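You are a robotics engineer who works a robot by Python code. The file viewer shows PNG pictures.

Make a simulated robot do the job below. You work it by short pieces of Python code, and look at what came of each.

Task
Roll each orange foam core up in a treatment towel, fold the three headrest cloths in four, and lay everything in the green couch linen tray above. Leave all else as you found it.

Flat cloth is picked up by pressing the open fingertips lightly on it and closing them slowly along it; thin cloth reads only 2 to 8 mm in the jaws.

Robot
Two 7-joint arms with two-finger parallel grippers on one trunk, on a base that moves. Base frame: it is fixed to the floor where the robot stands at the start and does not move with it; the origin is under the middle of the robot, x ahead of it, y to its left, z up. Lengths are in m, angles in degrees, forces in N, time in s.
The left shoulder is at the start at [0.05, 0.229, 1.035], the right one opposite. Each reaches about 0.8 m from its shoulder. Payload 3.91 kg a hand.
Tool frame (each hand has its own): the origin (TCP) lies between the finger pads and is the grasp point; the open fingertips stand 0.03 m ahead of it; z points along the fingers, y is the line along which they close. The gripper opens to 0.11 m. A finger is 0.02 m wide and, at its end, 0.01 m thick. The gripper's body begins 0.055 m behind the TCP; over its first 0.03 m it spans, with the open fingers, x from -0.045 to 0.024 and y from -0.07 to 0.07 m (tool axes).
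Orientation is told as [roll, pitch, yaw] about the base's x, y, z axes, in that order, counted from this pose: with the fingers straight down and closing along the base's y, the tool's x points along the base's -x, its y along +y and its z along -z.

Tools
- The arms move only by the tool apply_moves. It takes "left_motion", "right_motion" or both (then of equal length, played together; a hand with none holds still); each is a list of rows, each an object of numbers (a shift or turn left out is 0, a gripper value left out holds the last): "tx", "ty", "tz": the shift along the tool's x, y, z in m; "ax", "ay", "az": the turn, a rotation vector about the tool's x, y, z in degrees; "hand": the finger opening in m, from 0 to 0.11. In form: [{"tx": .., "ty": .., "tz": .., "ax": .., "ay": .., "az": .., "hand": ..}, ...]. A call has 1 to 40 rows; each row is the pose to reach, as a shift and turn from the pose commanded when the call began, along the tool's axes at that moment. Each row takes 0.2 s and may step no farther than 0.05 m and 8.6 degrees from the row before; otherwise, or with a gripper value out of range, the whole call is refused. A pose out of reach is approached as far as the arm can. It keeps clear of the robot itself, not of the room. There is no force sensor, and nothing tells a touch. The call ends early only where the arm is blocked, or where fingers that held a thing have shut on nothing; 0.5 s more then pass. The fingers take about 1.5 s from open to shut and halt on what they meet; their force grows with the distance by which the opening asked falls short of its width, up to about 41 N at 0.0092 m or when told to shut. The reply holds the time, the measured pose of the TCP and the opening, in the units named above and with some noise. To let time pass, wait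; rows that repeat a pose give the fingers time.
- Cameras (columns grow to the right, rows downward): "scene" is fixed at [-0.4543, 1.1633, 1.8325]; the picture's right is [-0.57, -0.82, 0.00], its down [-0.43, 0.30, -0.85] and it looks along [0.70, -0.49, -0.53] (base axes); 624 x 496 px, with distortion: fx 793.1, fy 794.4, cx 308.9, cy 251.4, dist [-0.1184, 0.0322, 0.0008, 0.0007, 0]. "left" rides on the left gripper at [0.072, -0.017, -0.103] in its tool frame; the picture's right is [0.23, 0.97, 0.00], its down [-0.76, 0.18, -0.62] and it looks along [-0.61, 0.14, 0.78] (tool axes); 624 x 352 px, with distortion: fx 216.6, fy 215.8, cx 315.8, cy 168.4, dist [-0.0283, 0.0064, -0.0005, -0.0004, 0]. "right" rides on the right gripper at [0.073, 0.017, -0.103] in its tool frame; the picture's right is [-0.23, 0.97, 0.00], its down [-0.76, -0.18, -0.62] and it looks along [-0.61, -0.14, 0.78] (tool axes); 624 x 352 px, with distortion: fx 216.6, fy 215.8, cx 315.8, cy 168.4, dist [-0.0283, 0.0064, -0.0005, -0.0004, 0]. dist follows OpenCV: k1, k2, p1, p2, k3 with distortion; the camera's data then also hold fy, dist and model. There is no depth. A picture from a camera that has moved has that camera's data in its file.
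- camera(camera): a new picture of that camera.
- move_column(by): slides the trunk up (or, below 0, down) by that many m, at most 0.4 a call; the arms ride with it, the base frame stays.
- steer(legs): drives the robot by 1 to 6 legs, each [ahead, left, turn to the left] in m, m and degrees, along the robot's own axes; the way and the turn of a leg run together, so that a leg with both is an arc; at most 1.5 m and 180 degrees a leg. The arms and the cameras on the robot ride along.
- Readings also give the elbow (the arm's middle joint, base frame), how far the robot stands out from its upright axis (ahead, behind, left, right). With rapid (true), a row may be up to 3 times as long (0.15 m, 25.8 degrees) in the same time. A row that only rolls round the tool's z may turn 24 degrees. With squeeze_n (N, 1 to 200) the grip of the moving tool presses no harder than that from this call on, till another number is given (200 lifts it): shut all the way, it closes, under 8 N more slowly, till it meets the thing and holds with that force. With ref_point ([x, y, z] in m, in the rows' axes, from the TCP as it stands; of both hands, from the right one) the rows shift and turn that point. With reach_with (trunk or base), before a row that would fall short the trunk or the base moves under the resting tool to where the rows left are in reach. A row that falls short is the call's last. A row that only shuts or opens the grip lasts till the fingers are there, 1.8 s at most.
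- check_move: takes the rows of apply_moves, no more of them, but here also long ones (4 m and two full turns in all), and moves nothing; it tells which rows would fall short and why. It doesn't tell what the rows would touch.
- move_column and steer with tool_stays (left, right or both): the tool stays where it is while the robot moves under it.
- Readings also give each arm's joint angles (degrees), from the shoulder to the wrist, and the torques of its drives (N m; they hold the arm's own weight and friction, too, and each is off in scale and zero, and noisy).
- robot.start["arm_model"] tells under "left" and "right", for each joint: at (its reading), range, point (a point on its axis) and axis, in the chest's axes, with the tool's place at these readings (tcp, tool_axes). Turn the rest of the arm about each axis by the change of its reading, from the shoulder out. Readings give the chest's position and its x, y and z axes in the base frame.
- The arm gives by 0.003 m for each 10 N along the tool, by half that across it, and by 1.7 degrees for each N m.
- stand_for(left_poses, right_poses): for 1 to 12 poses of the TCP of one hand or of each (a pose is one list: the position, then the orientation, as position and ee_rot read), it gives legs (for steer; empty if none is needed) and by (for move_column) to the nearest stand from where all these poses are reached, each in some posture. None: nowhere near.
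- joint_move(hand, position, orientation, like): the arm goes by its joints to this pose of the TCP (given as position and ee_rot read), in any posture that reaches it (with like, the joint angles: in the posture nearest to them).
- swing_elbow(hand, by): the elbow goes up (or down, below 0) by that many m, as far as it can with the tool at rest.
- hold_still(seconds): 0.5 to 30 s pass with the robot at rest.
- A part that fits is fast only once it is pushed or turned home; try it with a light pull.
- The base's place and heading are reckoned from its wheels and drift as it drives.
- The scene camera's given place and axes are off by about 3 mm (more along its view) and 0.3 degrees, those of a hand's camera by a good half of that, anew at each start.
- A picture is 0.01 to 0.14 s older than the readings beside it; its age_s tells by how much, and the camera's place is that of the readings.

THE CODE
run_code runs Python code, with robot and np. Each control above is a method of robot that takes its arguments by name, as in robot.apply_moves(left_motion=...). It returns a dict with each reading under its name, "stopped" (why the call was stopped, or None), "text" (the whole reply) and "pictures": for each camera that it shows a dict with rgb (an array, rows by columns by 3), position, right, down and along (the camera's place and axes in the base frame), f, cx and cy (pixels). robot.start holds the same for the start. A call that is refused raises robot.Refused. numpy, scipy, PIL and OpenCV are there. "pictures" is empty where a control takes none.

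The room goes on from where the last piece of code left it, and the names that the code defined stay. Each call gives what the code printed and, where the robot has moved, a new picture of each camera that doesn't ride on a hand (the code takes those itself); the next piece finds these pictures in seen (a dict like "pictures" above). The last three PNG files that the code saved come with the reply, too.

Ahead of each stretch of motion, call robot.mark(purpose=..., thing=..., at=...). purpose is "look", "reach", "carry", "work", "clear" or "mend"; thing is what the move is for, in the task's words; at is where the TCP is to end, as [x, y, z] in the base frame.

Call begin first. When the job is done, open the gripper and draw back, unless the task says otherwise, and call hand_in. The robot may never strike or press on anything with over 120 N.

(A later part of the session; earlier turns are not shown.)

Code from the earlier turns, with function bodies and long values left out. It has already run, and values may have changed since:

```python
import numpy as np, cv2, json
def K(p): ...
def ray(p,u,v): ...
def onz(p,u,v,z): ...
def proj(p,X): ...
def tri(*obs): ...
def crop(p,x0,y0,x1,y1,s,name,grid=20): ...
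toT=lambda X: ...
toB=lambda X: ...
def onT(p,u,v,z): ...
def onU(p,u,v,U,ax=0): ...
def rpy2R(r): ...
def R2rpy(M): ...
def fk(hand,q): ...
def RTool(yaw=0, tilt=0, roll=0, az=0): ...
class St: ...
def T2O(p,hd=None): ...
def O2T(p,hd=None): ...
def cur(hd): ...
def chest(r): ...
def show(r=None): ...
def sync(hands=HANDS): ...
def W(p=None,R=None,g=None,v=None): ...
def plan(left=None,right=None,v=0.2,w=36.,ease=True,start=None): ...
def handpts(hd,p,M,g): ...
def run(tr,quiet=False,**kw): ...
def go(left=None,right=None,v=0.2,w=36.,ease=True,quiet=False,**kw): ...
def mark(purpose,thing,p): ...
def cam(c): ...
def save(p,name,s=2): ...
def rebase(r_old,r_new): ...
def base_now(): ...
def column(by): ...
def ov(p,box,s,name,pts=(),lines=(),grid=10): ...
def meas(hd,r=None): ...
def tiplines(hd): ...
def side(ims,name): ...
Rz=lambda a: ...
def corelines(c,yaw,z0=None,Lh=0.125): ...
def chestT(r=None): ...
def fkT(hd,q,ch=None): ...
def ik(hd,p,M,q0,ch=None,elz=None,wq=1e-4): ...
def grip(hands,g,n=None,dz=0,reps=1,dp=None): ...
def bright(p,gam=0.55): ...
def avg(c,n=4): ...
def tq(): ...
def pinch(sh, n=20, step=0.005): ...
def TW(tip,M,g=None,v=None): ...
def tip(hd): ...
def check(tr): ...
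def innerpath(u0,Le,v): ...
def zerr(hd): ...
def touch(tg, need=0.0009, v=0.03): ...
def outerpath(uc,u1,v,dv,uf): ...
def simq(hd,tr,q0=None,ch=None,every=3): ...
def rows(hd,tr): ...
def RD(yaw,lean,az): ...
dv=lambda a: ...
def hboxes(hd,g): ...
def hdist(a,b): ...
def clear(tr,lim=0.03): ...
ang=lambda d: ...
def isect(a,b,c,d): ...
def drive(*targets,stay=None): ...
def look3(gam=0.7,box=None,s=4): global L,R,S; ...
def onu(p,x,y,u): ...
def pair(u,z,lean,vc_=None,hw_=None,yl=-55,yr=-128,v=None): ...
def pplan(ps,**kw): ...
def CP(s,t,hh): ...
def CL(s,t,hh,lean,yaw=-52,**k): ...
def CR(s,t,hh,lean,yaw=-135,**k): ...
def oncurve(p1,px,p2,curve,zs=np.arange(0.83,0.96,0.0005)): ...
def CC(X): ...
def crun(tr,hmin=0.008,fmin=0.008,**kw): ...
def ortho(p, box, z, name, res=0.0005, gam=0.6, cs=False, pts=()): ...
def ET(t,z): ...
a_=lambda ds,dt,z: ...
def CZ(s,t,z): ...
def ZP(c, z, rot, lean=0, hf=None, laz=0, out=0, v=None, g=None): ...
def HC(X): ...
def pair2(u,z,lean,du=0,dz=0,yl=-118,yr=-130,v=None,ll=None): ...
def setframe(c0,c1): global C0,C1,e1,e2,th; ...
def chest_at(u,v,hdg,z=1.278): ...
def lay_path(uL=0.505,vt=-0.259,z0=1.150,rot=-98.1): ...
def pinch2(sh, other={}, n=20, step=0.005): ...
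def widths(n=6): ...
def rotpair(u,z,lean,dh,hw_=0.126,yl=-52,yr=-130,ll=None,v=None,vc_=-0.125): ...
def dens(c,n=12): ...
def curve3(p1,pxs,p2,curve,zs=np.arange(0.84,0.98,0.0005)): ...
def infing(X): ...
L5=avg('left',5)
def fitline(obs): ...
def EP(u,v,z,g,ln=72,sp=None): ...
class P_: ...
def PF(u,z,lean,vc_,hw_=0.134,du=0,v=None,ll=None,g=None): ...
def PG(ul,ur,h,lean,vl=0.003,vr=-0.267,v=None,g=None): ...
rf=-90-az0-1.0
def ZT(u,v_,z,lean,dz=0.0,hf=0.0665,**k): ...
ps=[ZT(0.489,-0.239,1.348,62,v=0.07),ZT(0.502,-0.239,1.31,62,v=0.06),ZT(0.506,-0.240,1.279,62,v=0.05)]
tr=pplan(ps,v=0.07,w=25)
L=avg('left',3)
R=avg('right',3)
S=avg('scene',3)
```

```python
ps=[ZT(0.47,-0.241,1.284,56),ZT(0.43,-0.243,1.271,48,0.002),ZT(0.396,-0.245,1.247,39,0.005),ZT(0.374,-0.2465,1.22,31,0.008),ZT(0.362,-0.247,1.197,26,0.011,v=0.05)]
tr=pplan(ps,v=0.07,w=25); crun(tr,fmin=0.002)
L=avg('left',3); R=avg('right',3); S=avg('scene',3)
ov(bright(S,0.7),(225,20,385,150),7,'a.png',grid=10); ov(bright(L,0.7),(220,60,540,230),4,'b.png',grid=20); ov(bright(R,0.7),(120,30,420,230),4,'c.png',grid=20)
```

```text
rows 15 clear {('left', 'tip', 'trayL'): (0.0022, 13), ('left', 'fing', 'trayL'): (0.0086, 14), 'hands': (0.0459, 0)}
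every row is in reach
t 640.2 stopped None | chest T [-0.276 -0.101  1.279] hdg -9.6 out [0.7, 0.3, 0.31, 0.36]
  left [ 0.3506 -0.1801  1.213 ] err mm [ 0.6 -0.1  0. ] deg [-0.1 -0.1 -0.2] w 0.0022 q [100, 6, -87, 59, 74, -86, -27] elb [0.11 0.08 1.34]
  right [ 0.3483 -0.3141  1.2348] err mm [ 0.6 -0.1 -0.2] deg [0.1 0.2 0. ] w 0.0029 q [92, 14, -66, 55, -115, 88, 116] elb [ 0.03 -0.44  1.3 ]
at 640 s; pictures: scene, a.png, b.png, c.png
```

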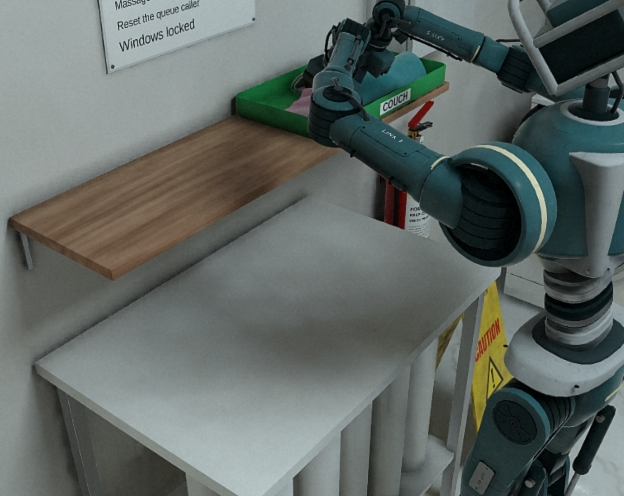

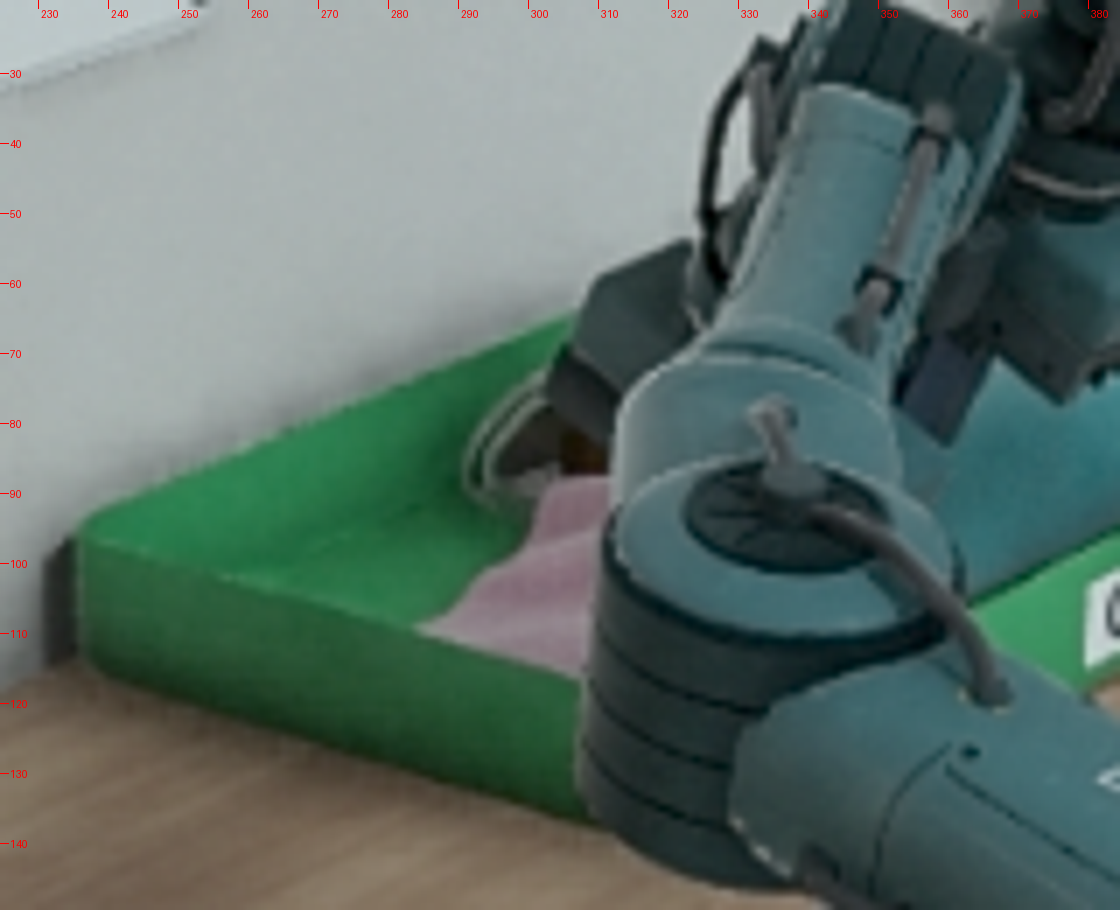

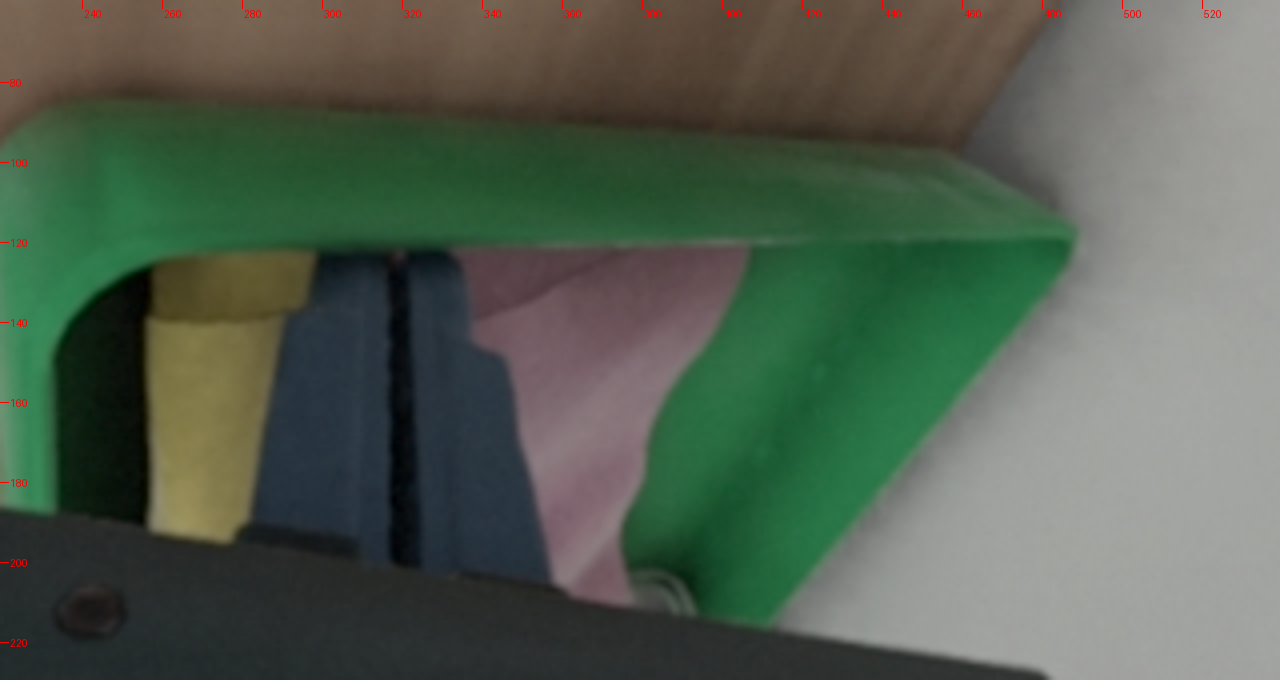

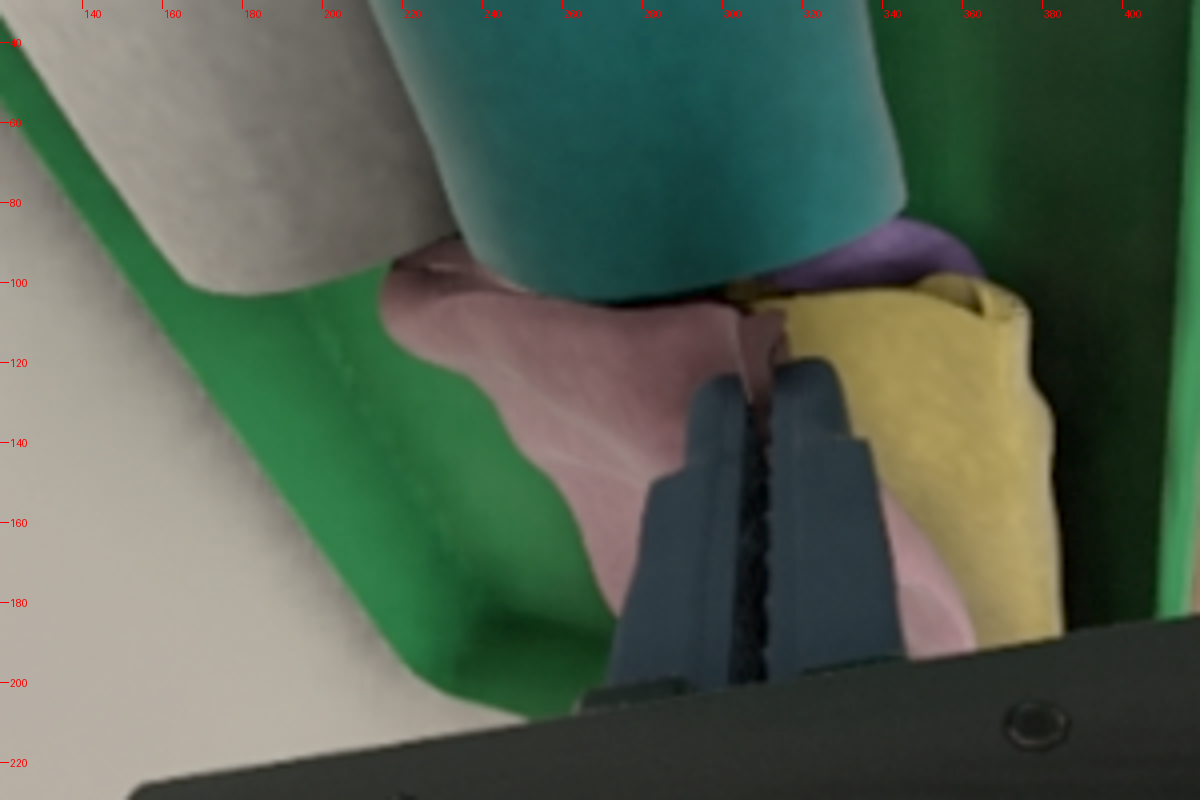

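```python
mark('clear','pink headrest cloth',(0.32,-0.24,1.31))
ps=[ZT(0.358,-0.2478,1.186,24,0.009,v=0.04),ZT(0.356,-0.2478,1.187,24,0.009,g=0.016),ZT(0.341,-0.2475,1.228,24,0.007,g=0.018,v=0.06),ZT(0.335,-0.232,1.285,24,0.0,hf=0.085,g=0.02)]
tr=pplan(ps,v=0.1,w=25); crun(tr,fmin=0.002)
L=avg('left',6); R=avg('right',6); S=avg('scene',4)
ov(bright(S,0.7),(225,20,385,150),7,'a.png',grid=10); ov(bright(L,0.7),(220,70,440,220),5,'b.png',grid=20); ov(bright(R,0.7),(170,30,400,220),5,'c.png',grid=20)
```

```text
rows 12 clear {('left', 'tip', 'shelf'): (0.022, 2), ('left', 'tip', 'trayL'): (0.0026, 0), ('left', 'fing', 'trayF'): (0.0148, 4), ('left', 'fing', 'trayL'): (0.0013, 2), ('left', 'tip', 'trayF'): (0.0231, 6), ('right', 'fing', 'trayF'): (0.0231, 3), ('right', 'tip', 'trayF'): (0.0259, 5), 'hands': (0.0462, 5)}
every row is in reach
Traceback (most recent call last):
  File "code240", line 3, in <module>
    tr=pplan(ps,v=0.1,w=25); crun(tr,fmin=0.002)
                             ~~~~^^^^^^^^^^^^^^^
  File "code103", line 6, in crun
    if k!='hands' and k[1] not in('tip',) and x[0]<fmin and not (x[1]==0): raise RuntimeError('too close %s %s'%(k,x))
                                                                           ^^^^^^^^^^^^^^^^^^^^^^^^^^^^^^^^^^^^^^^^^^^
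RuntimeError: too close ('left', 'fing', 'trayL') (0.0013, 2)
at 640 s; pictures: scene
```

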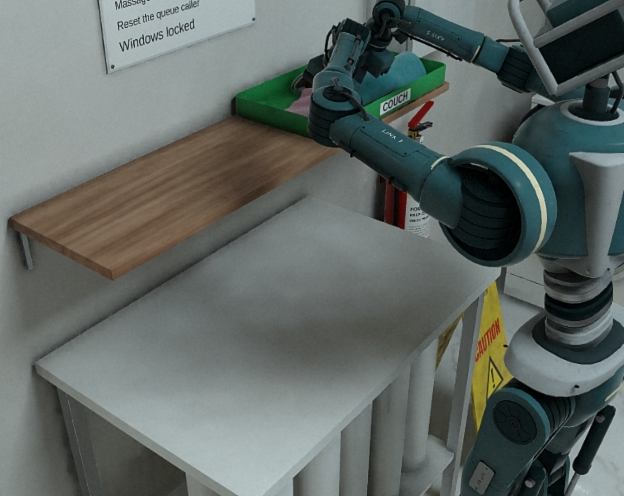

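```python
ps=[ZT(0.358,-0.2487,1.187,24,0.008,hf=0.0655,v=0.04),ZT(0.356,-0.2487,1.188,24,0.008,hf=0.0655,g=0.016),ZT(0.341,-0.2485,1.228,24,0.007,hf=0.0655,g=0.018,v=0.06),ZT(0.335,-0.232,1.285,24,0.0,hf=0.085,g=0.02)]
tr=pplan(ps,v=0.1,w=25); crun(tr,fmin=0.002)
L=avg('left',6); R=avg('right',6); S=avg('scene',4)
ov(bright(S,0.7),(225,20,385,150),7,'a.png',grid=10); ov(bright(L,0.7),(220,70,440,220),5,'b.png',grid=20); ov(bright(R,0.7),(170,30,400,220),5,'c.png',grid=20)
```

```text
rows 12 clear {('left', 'tip', 'shelf'): (0.0241, 2), ('left', 'tip', 'trayL'): (0.0034, 0), ('left', 'fing', 'trayL'): (0.0034, 2), ('left', 'fing', 'trayF'): (0.0158, 4), ('left', 'tip', 'trayF'): (0.0235, 6), ('right', 'fing', 'trayF'): (0.0231, 3), ('right', 'tip', 'trayF'): (0.0261, 5), 'hands': (0.0442, 5)}
every row is in reach
t 643.0 stopped None | chest T [-0.276 -0.101  1.278] hdg -9.6 out [0.67, 0.3, 0.33, 0.36]
  left [ 0.3236 -0.1472  1.3127] err mm [-0.7 -0.7  0.3] deg [ 0.1 -0.1  0.1] w 0.0202 q [110, 10, -82, 60, 81, -96, -30] elb [0.1  0.1  1.38]
  right [ 0.3213 -0.3177  1.312 ] err mm [ 0.  -0.2 -0.4] deg [ 0.1 -0.1  0. ] w 0.0191 q [100, 13, -63, 53, -111, 97, 115] elb [ 0.02 -0.44  1.34]
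at 643 s; pictures: scene, a.png, b.png, c.png
```

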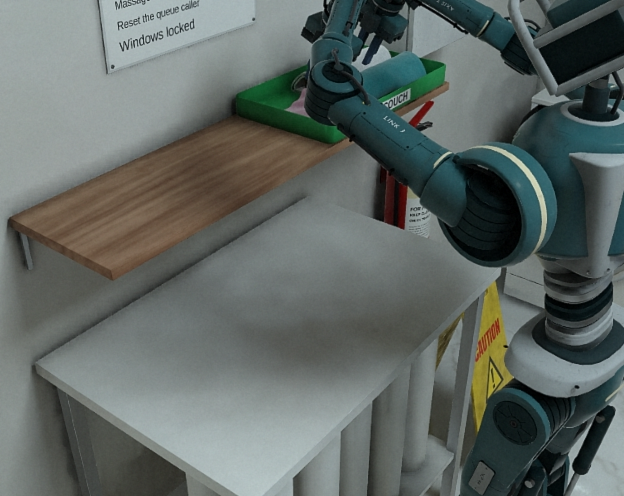

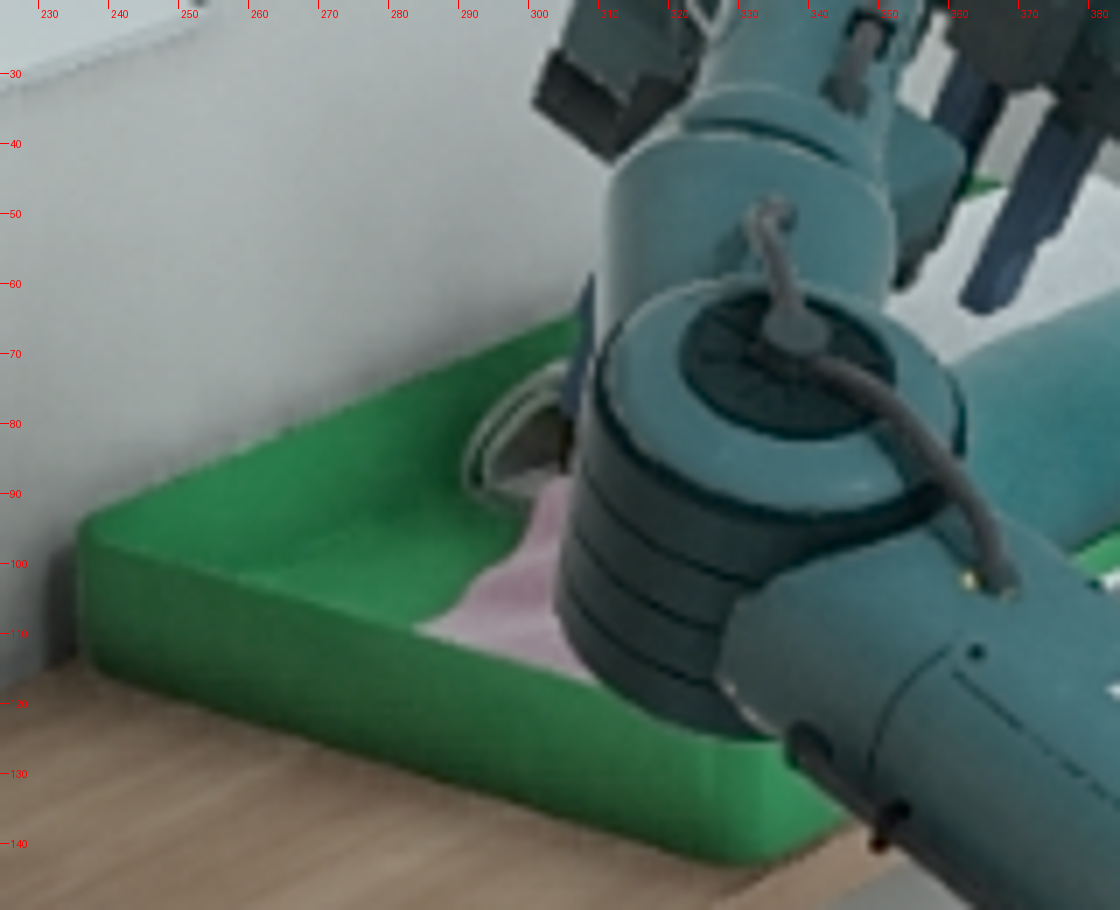

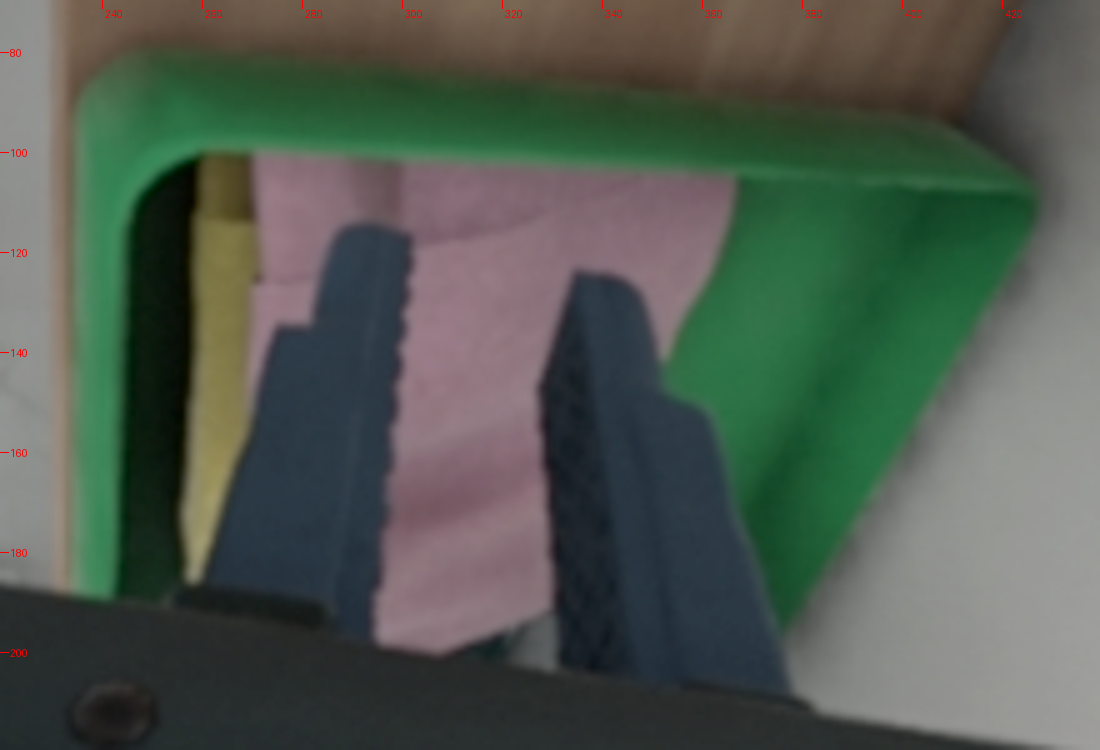

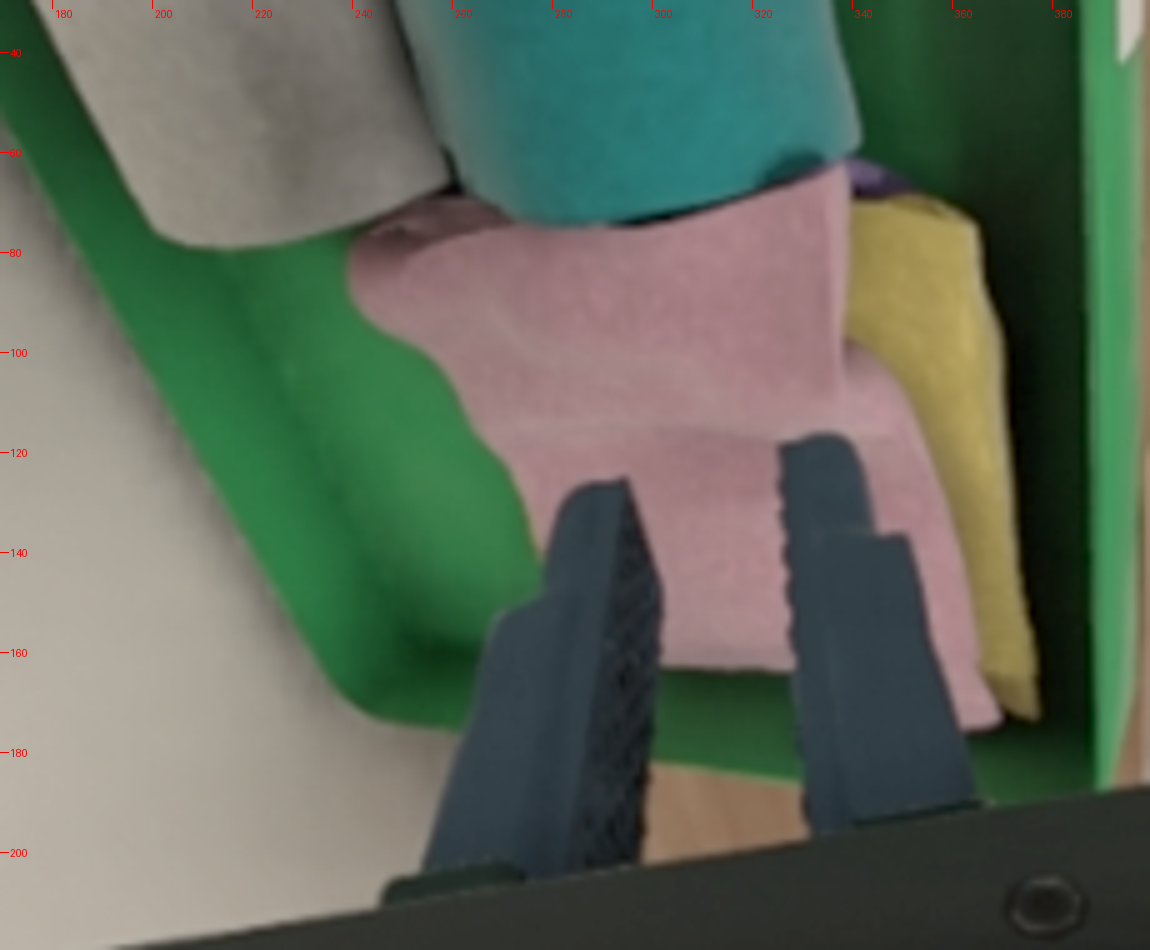

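```python
Lh,Rh=L,R
mark('clear','couch linen tray',(0.13,0.12,1.19))
tr=plan(left=[TW((0.27,-0.08,1.27),RD(-80,28,0),g=0.05),TW((0.15,0.12,1.16),RD(-45,32,0),g=0.10)],v=0.17,w=36)
crun(tr)
S=avg('scene',10); ov(bright(S,0.75),(225,30,455,155),6,'a.png',grid=10); ov(bright(S,0.75),(275,60,375,130),13,'b.png',grid=10)
```

```text
rows 12 clear {}
every row is in reach
t 645.8 stopped None | chest T [-0.276 -0.101  1.279] hdg -9.6 out [0.67, 0.3, 0.59, 0.36]
  left [0.1339 0.1197 1.1853] err mm [-0.2 -0.3 -0.1] deg [ 0.3  0.  -0. ] w 0.1001 q [97, 79, -79, 143, 74, -90, 27] elb [-0.06  0.4   1.29]
  right [ 0.3215 -0.3179  1.3121] err mm [ 0.2 -0.4 -0.3] deg [-0.  -0.1  0. ] w 0.0191 q [100, 13, -64, 53, -111, 97, 115] elb [ 0.02 -0.44  1.34]
at 646 s; pictures: scene, a.png, b.png
```

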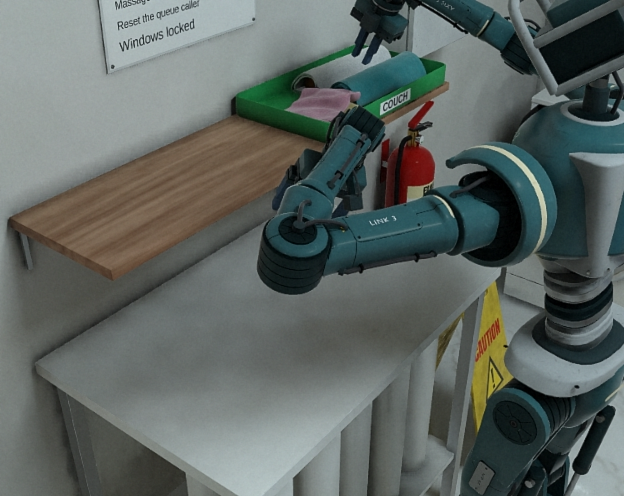

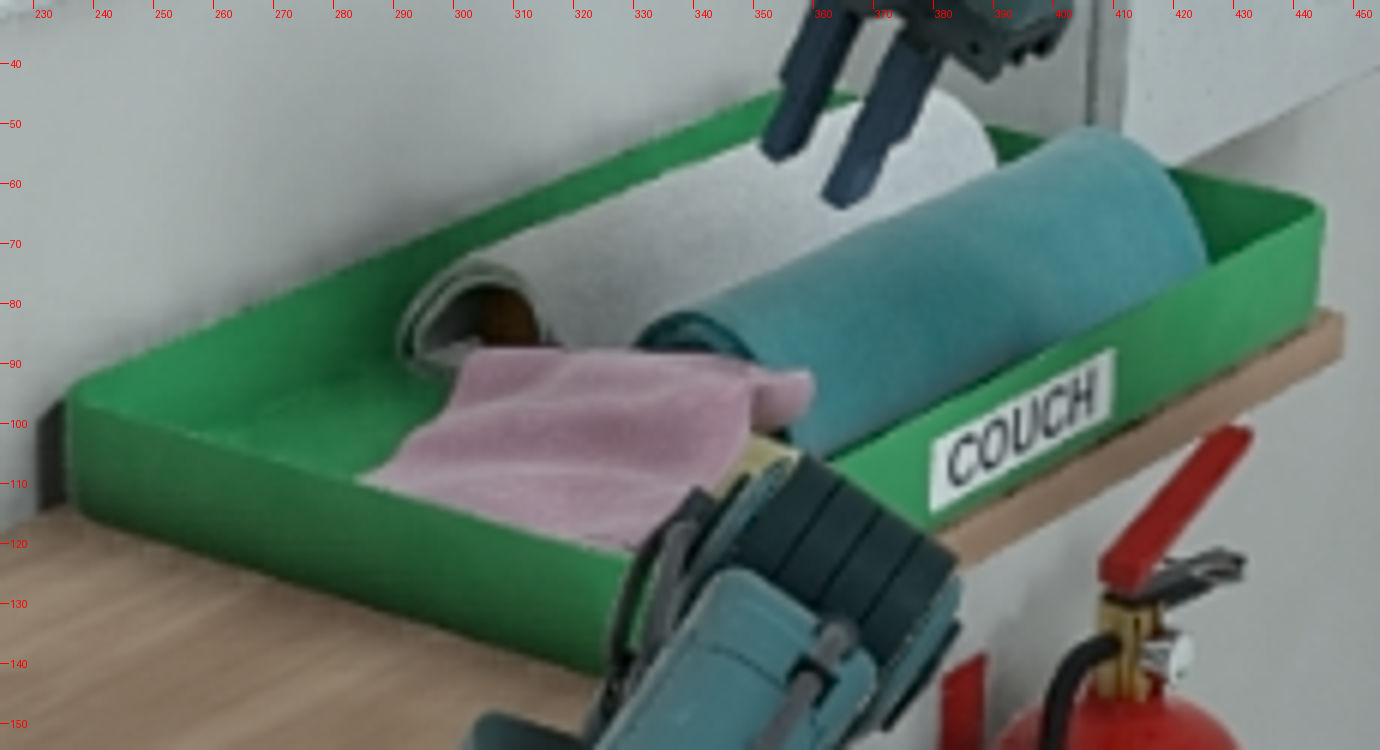

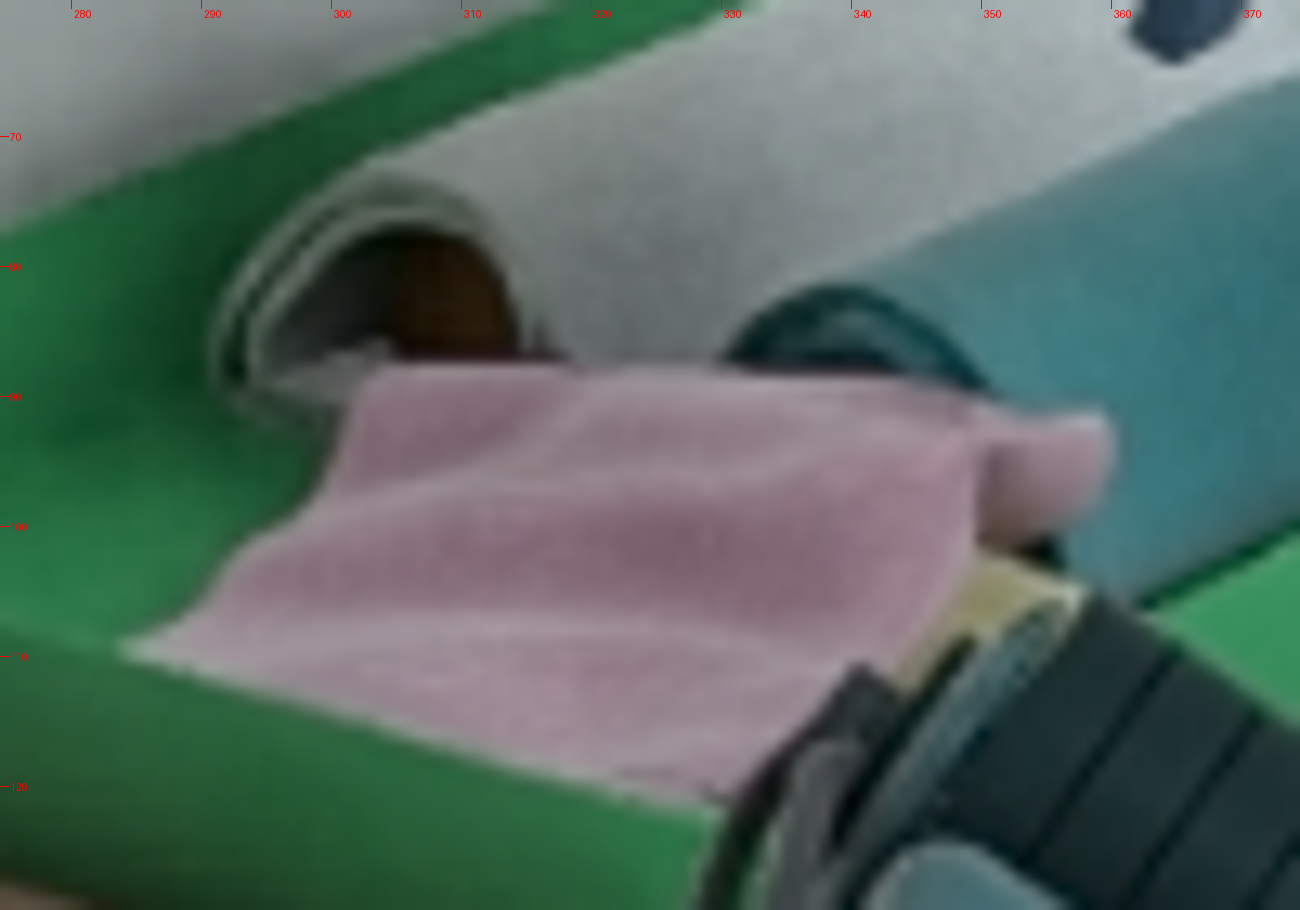

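```python
print(tip('right'), tip('left'))
p=avg('scene',4)
from PIL import Image
Image.fromarray(np.asarray(p['rgb']).astype('uint8')).resize((1248,992),Image.LANCZOS).save('s.png')
r=avg('right',3)
Image.fromarray(np.asarray(r['rgb']).astype('uint8')).resize((1248,704),Image.LANCZOS).save('r.png')
l=avg('left',3)
Image.fromarray(np.asarray(l['rgb']).astype('uint8')).resize((1248,704),Image.LANCZOS).save('l.png')
```

```text
[ 0.3335 -0.317   1.285 ] [0.15 0.12 1.16]
at 646 s; pictures: s.png, r.png, l.png
```

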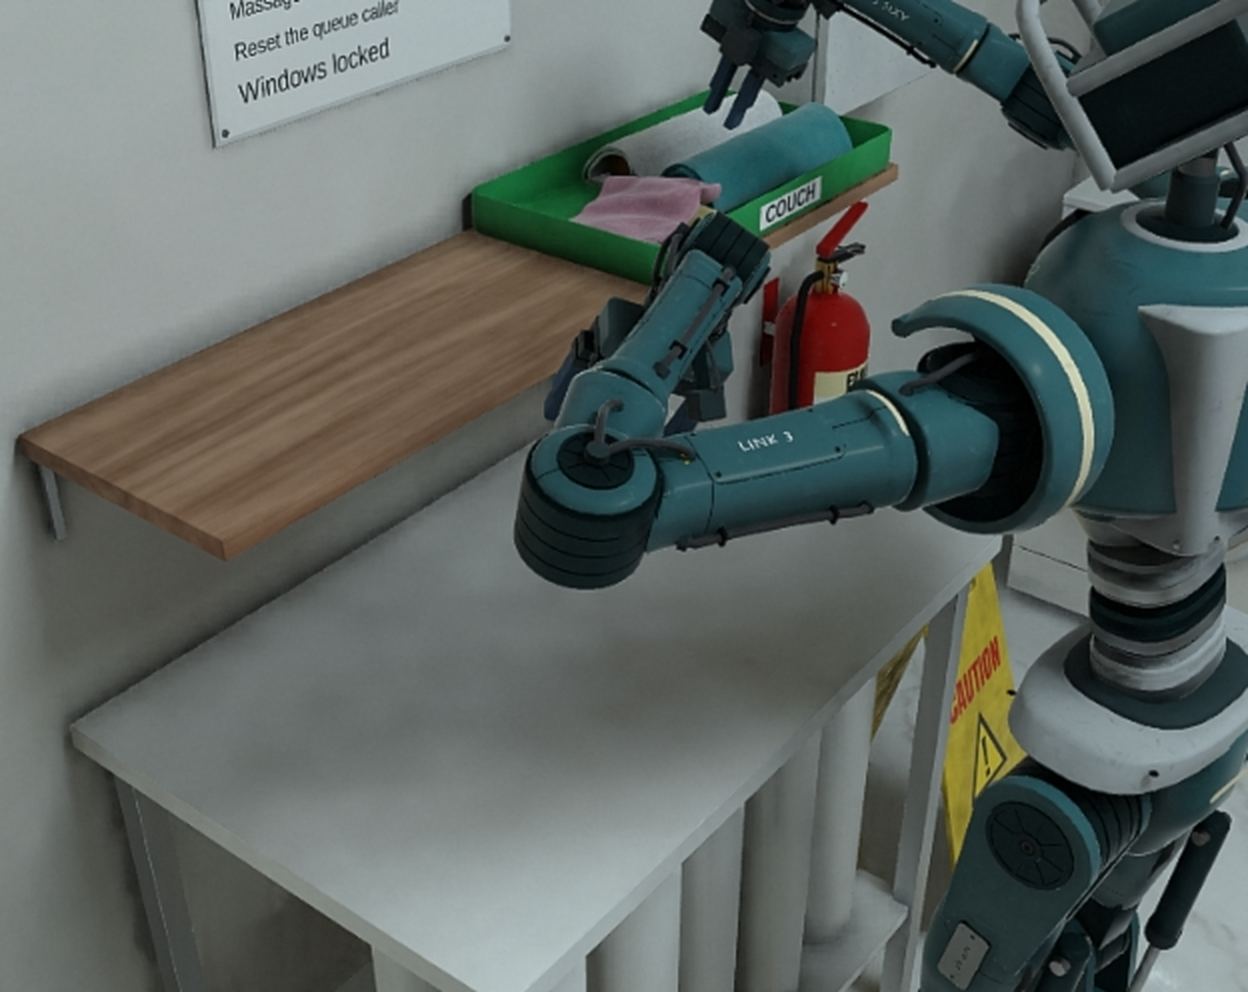

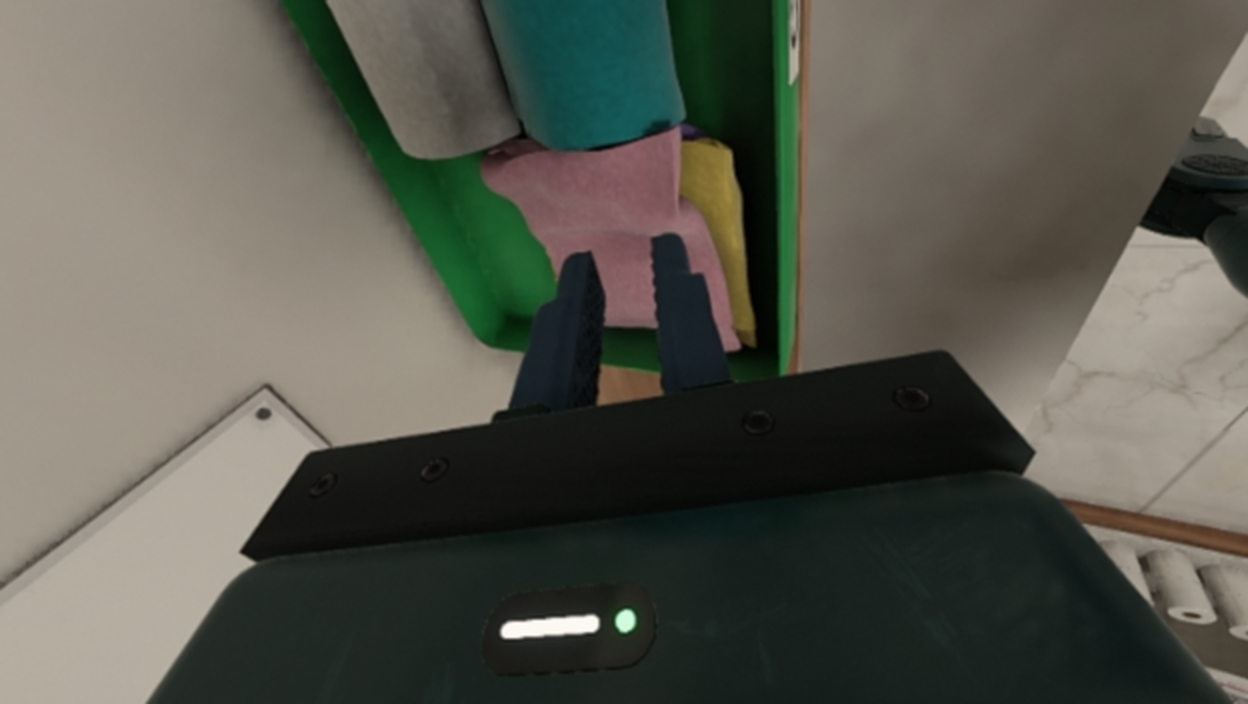

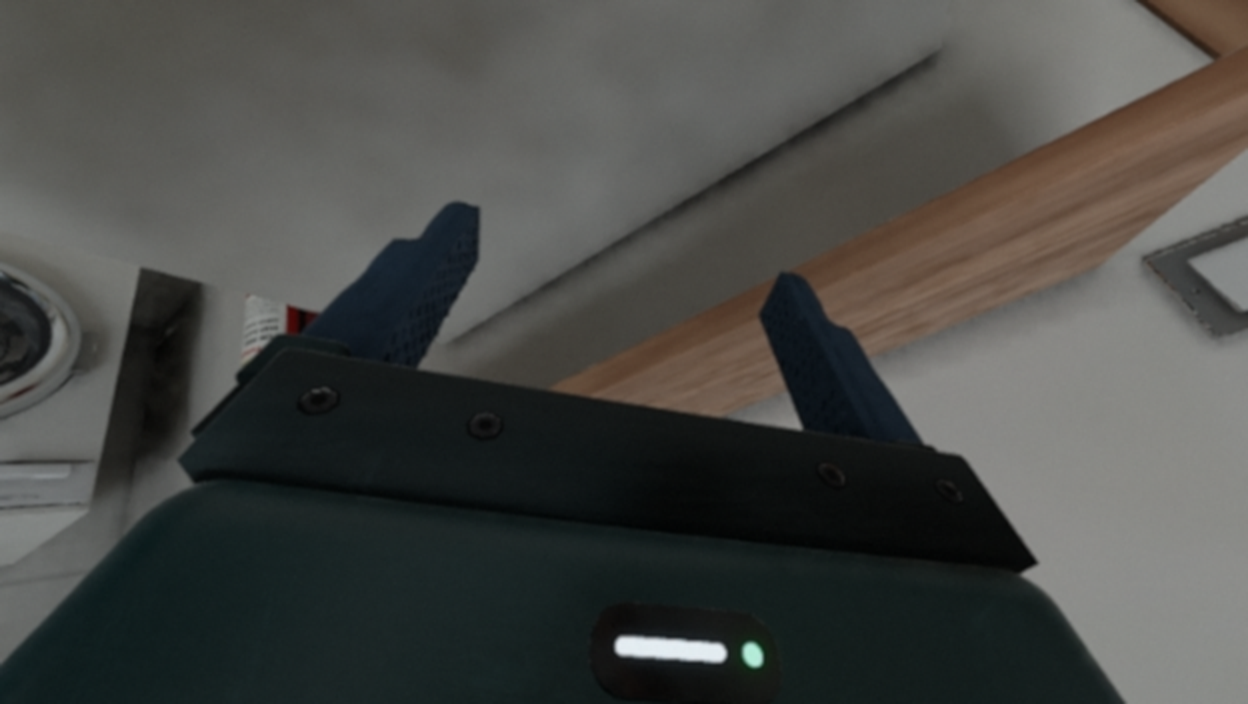

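```python
ov(p,(270,60,400,140),9,'s.png')
ov(r,(220,40,410,200),6,'r.png')
print(r['position'], r['along'])
```

```text
[ 0.2665 -0.3929  1.3988] [ 0.4304  0.6242 -0.6521]
at 646 s; pictures: s.png, r.png
```

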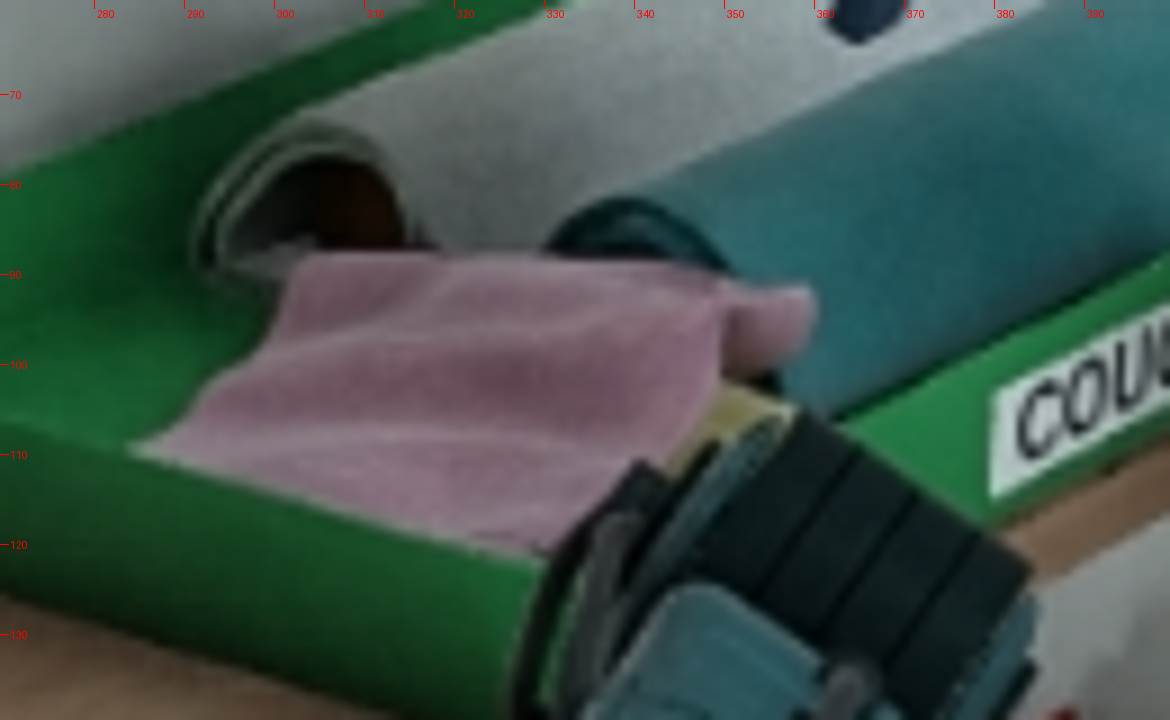

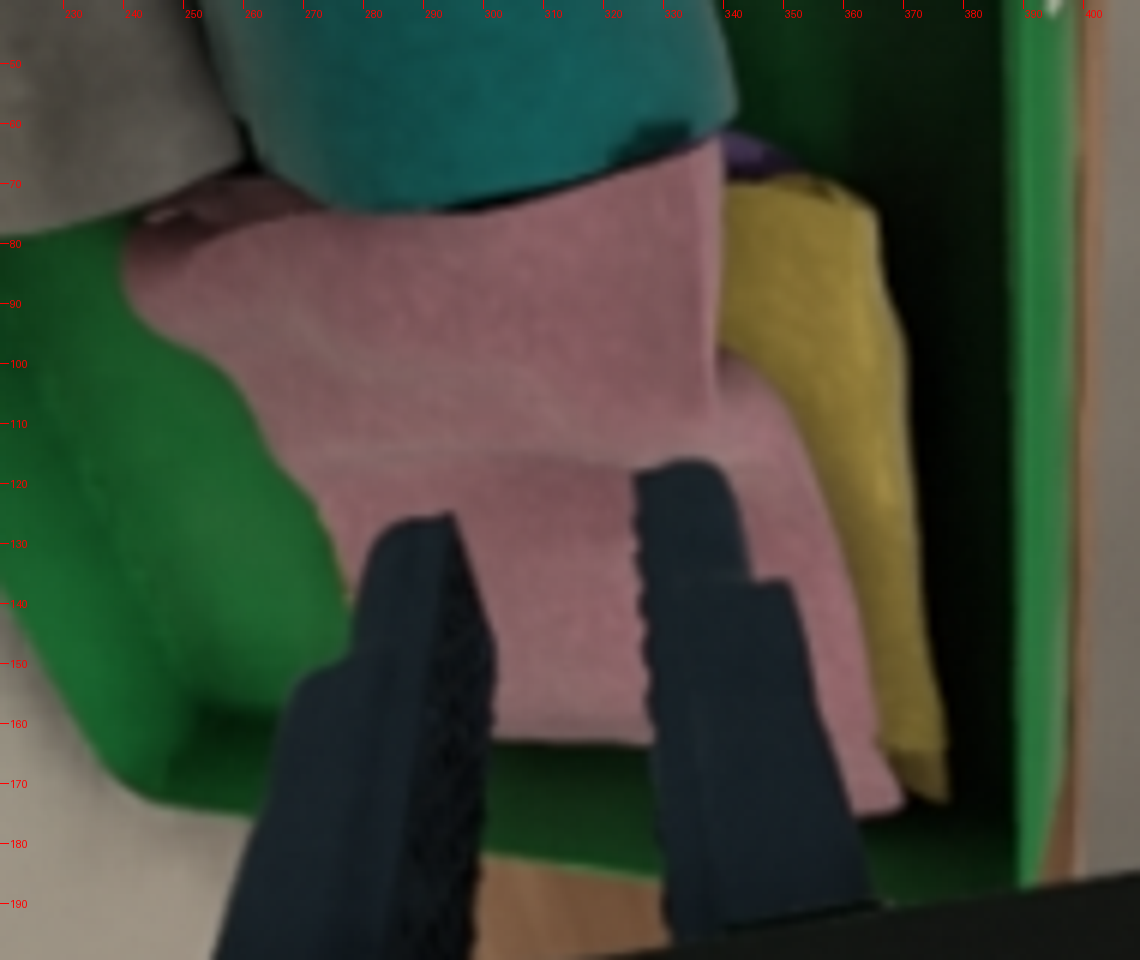

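```python
M0=cur('right')[1]
print(np.round(M0,2), zerr('right'))
mark('work','folded headrest cloths',(0.385,-0.303,1.184+0.027))
tr=plan(right=[TW((0.372,-0.305,1.245),M0,0.02),TW((0.385,-0.303,1.215),M0,0.02,0.1),TW((0.385,-0.303,1.186),M0,0.02,0.05)],v=0.15)
print(check(tr), clear(tr))
```

```text
[[ 0.03 -0.91  0.41]
 [-1.   -0.03  0.02]
 [-0.01 -0.41 -0.91]] -0.0002984730127366664
rows 8 clear {('right', 'tip', 'shelf'): (0.0288, 7)}
every row is in reach
True {('right', 'tip', 'shelf'): (0.0288, 7)}
at 646 s; pictures: scene
```

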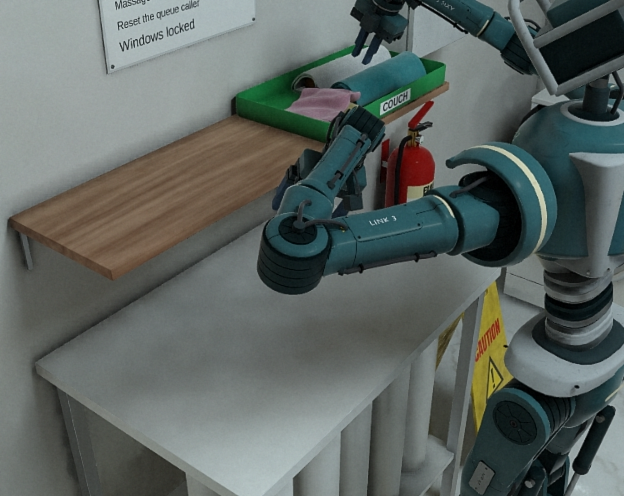

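```python
res=crun(tr,fmin=0.002)
r1=avg('right',2); p1=avg('scene',2)
print(tip('right'), zerr('right'))
mark('clear','folded headrest cloths',(0.35,-0.303,1.29))
tr2=plan(right=[TW((0.383,-0.303,1.215),M0,0.02,0.08),TW((0.355,-0.305,1.27),M0,0.03)],v=0.15)
res=crun(tr2,fmin=0.002)
r=avg('right',3); p=avg('scene',4)
ov(r1,(150,0,470,260),3.5,'r1.png')
ov(p,(270,60,400,140),9,'s.png')
ov(r,(200,20,430,220),5,'r.png')
```

```text
rows 8 clear {('right', 'tip', 'shelf'): (0.0288, 7)}
every row is in reach
t 647.7 stopped None | chest T [-0.276 -0.101  1.279] hdg -9.6 out [0.72, 0.3, 0.59, 0.32]
  left [0.1338 0.1198 1.1855] err mm [-0.3 -0.2  0.1] deg [ 0.2 -0.  -0. ] w 0.1001 q [97, 79, -79, 143, 74, -90, 27] elb [-0.06  0.4   1.29]
  right [ 0.3732 -0.3033  1.2138] err mm [0.4 0.2 0.4] deg [-0.  -0.1  0. ] w 0.0191 q [93, 6, -67, 40, -114, 84, 110] elb [ 0.04 -0.4   1.3 ]
[ 0.385 -0.303  1.186] 0.0004015269872630345
rows 5 clear {}
every row is in reach
t 649.2 stopped None | chest T [-0.276 -0.101  1.279] hdg -9.6 out [0.7, 0.3, 0.59, 0.33]
  left [0.1337 0.1197 1.1855] err mm [-0.4 -0.3  0.1] deg [ 0.2 -0.1 -0. ] w 0.1001 q [97, 79, -79, 143, 74, -90, 27] elb [-0.06  0.4   1.29]
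  right [ 0.3426 -0.3054  1.298 ] err mm [-0.2  0.1  0.6] deg [ 0.  -0.3 -0.1] w 0.0306 q [100, 9, -65, 46, -111, 94, 113] elb [ 0.03 -0.41  1.34]
Traceback (most recent call last):
  File "code246", line 9, in <module>
    ov(r1,(150,0,470,260),3.5,'r1.png')
    ~~^^^^^^^^^^^^^^^^^^^^^^^^^^^^^^^^^
  File "code10", line 5, in ov
    crop(p,x0,y0,x1,y1,s,name,grid); im=Image.open(name); d=ImageDraw.Draw(im)
    ~~~~^^^^^^^^^^^^^^^^^^^^^^^^^^^
  File "code2", line 23, in crop
    im=Image.fromarray(rgb).crop((x0,y0,x1,y1)).resize(((x1-x0)*s,(y1-y0)*s),Image.BICUBIC)
TypeError: 'float' object cannot be interpreted as an integer
at 649 s; pictures: scene
```

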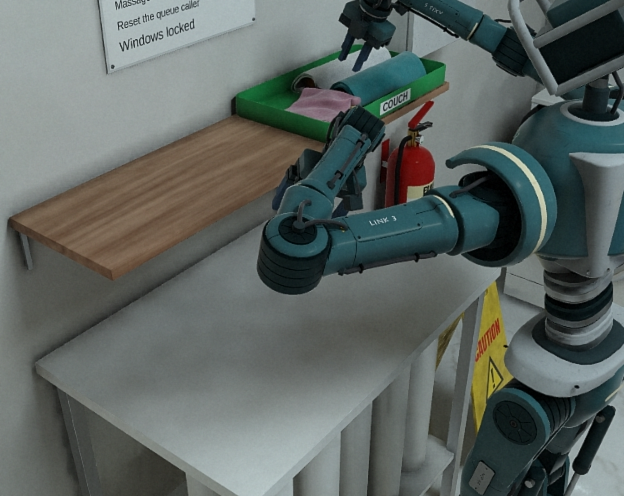

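```python
ov(r1,(150,0,470,260),3,'r1.png')
ov(p,(270,60,400,140),9,'s.png')
ov(r,(200,20,430,220),5,'r.png')
```

```text
at 649 s; pictures: r1.png, s.png, r.png
```

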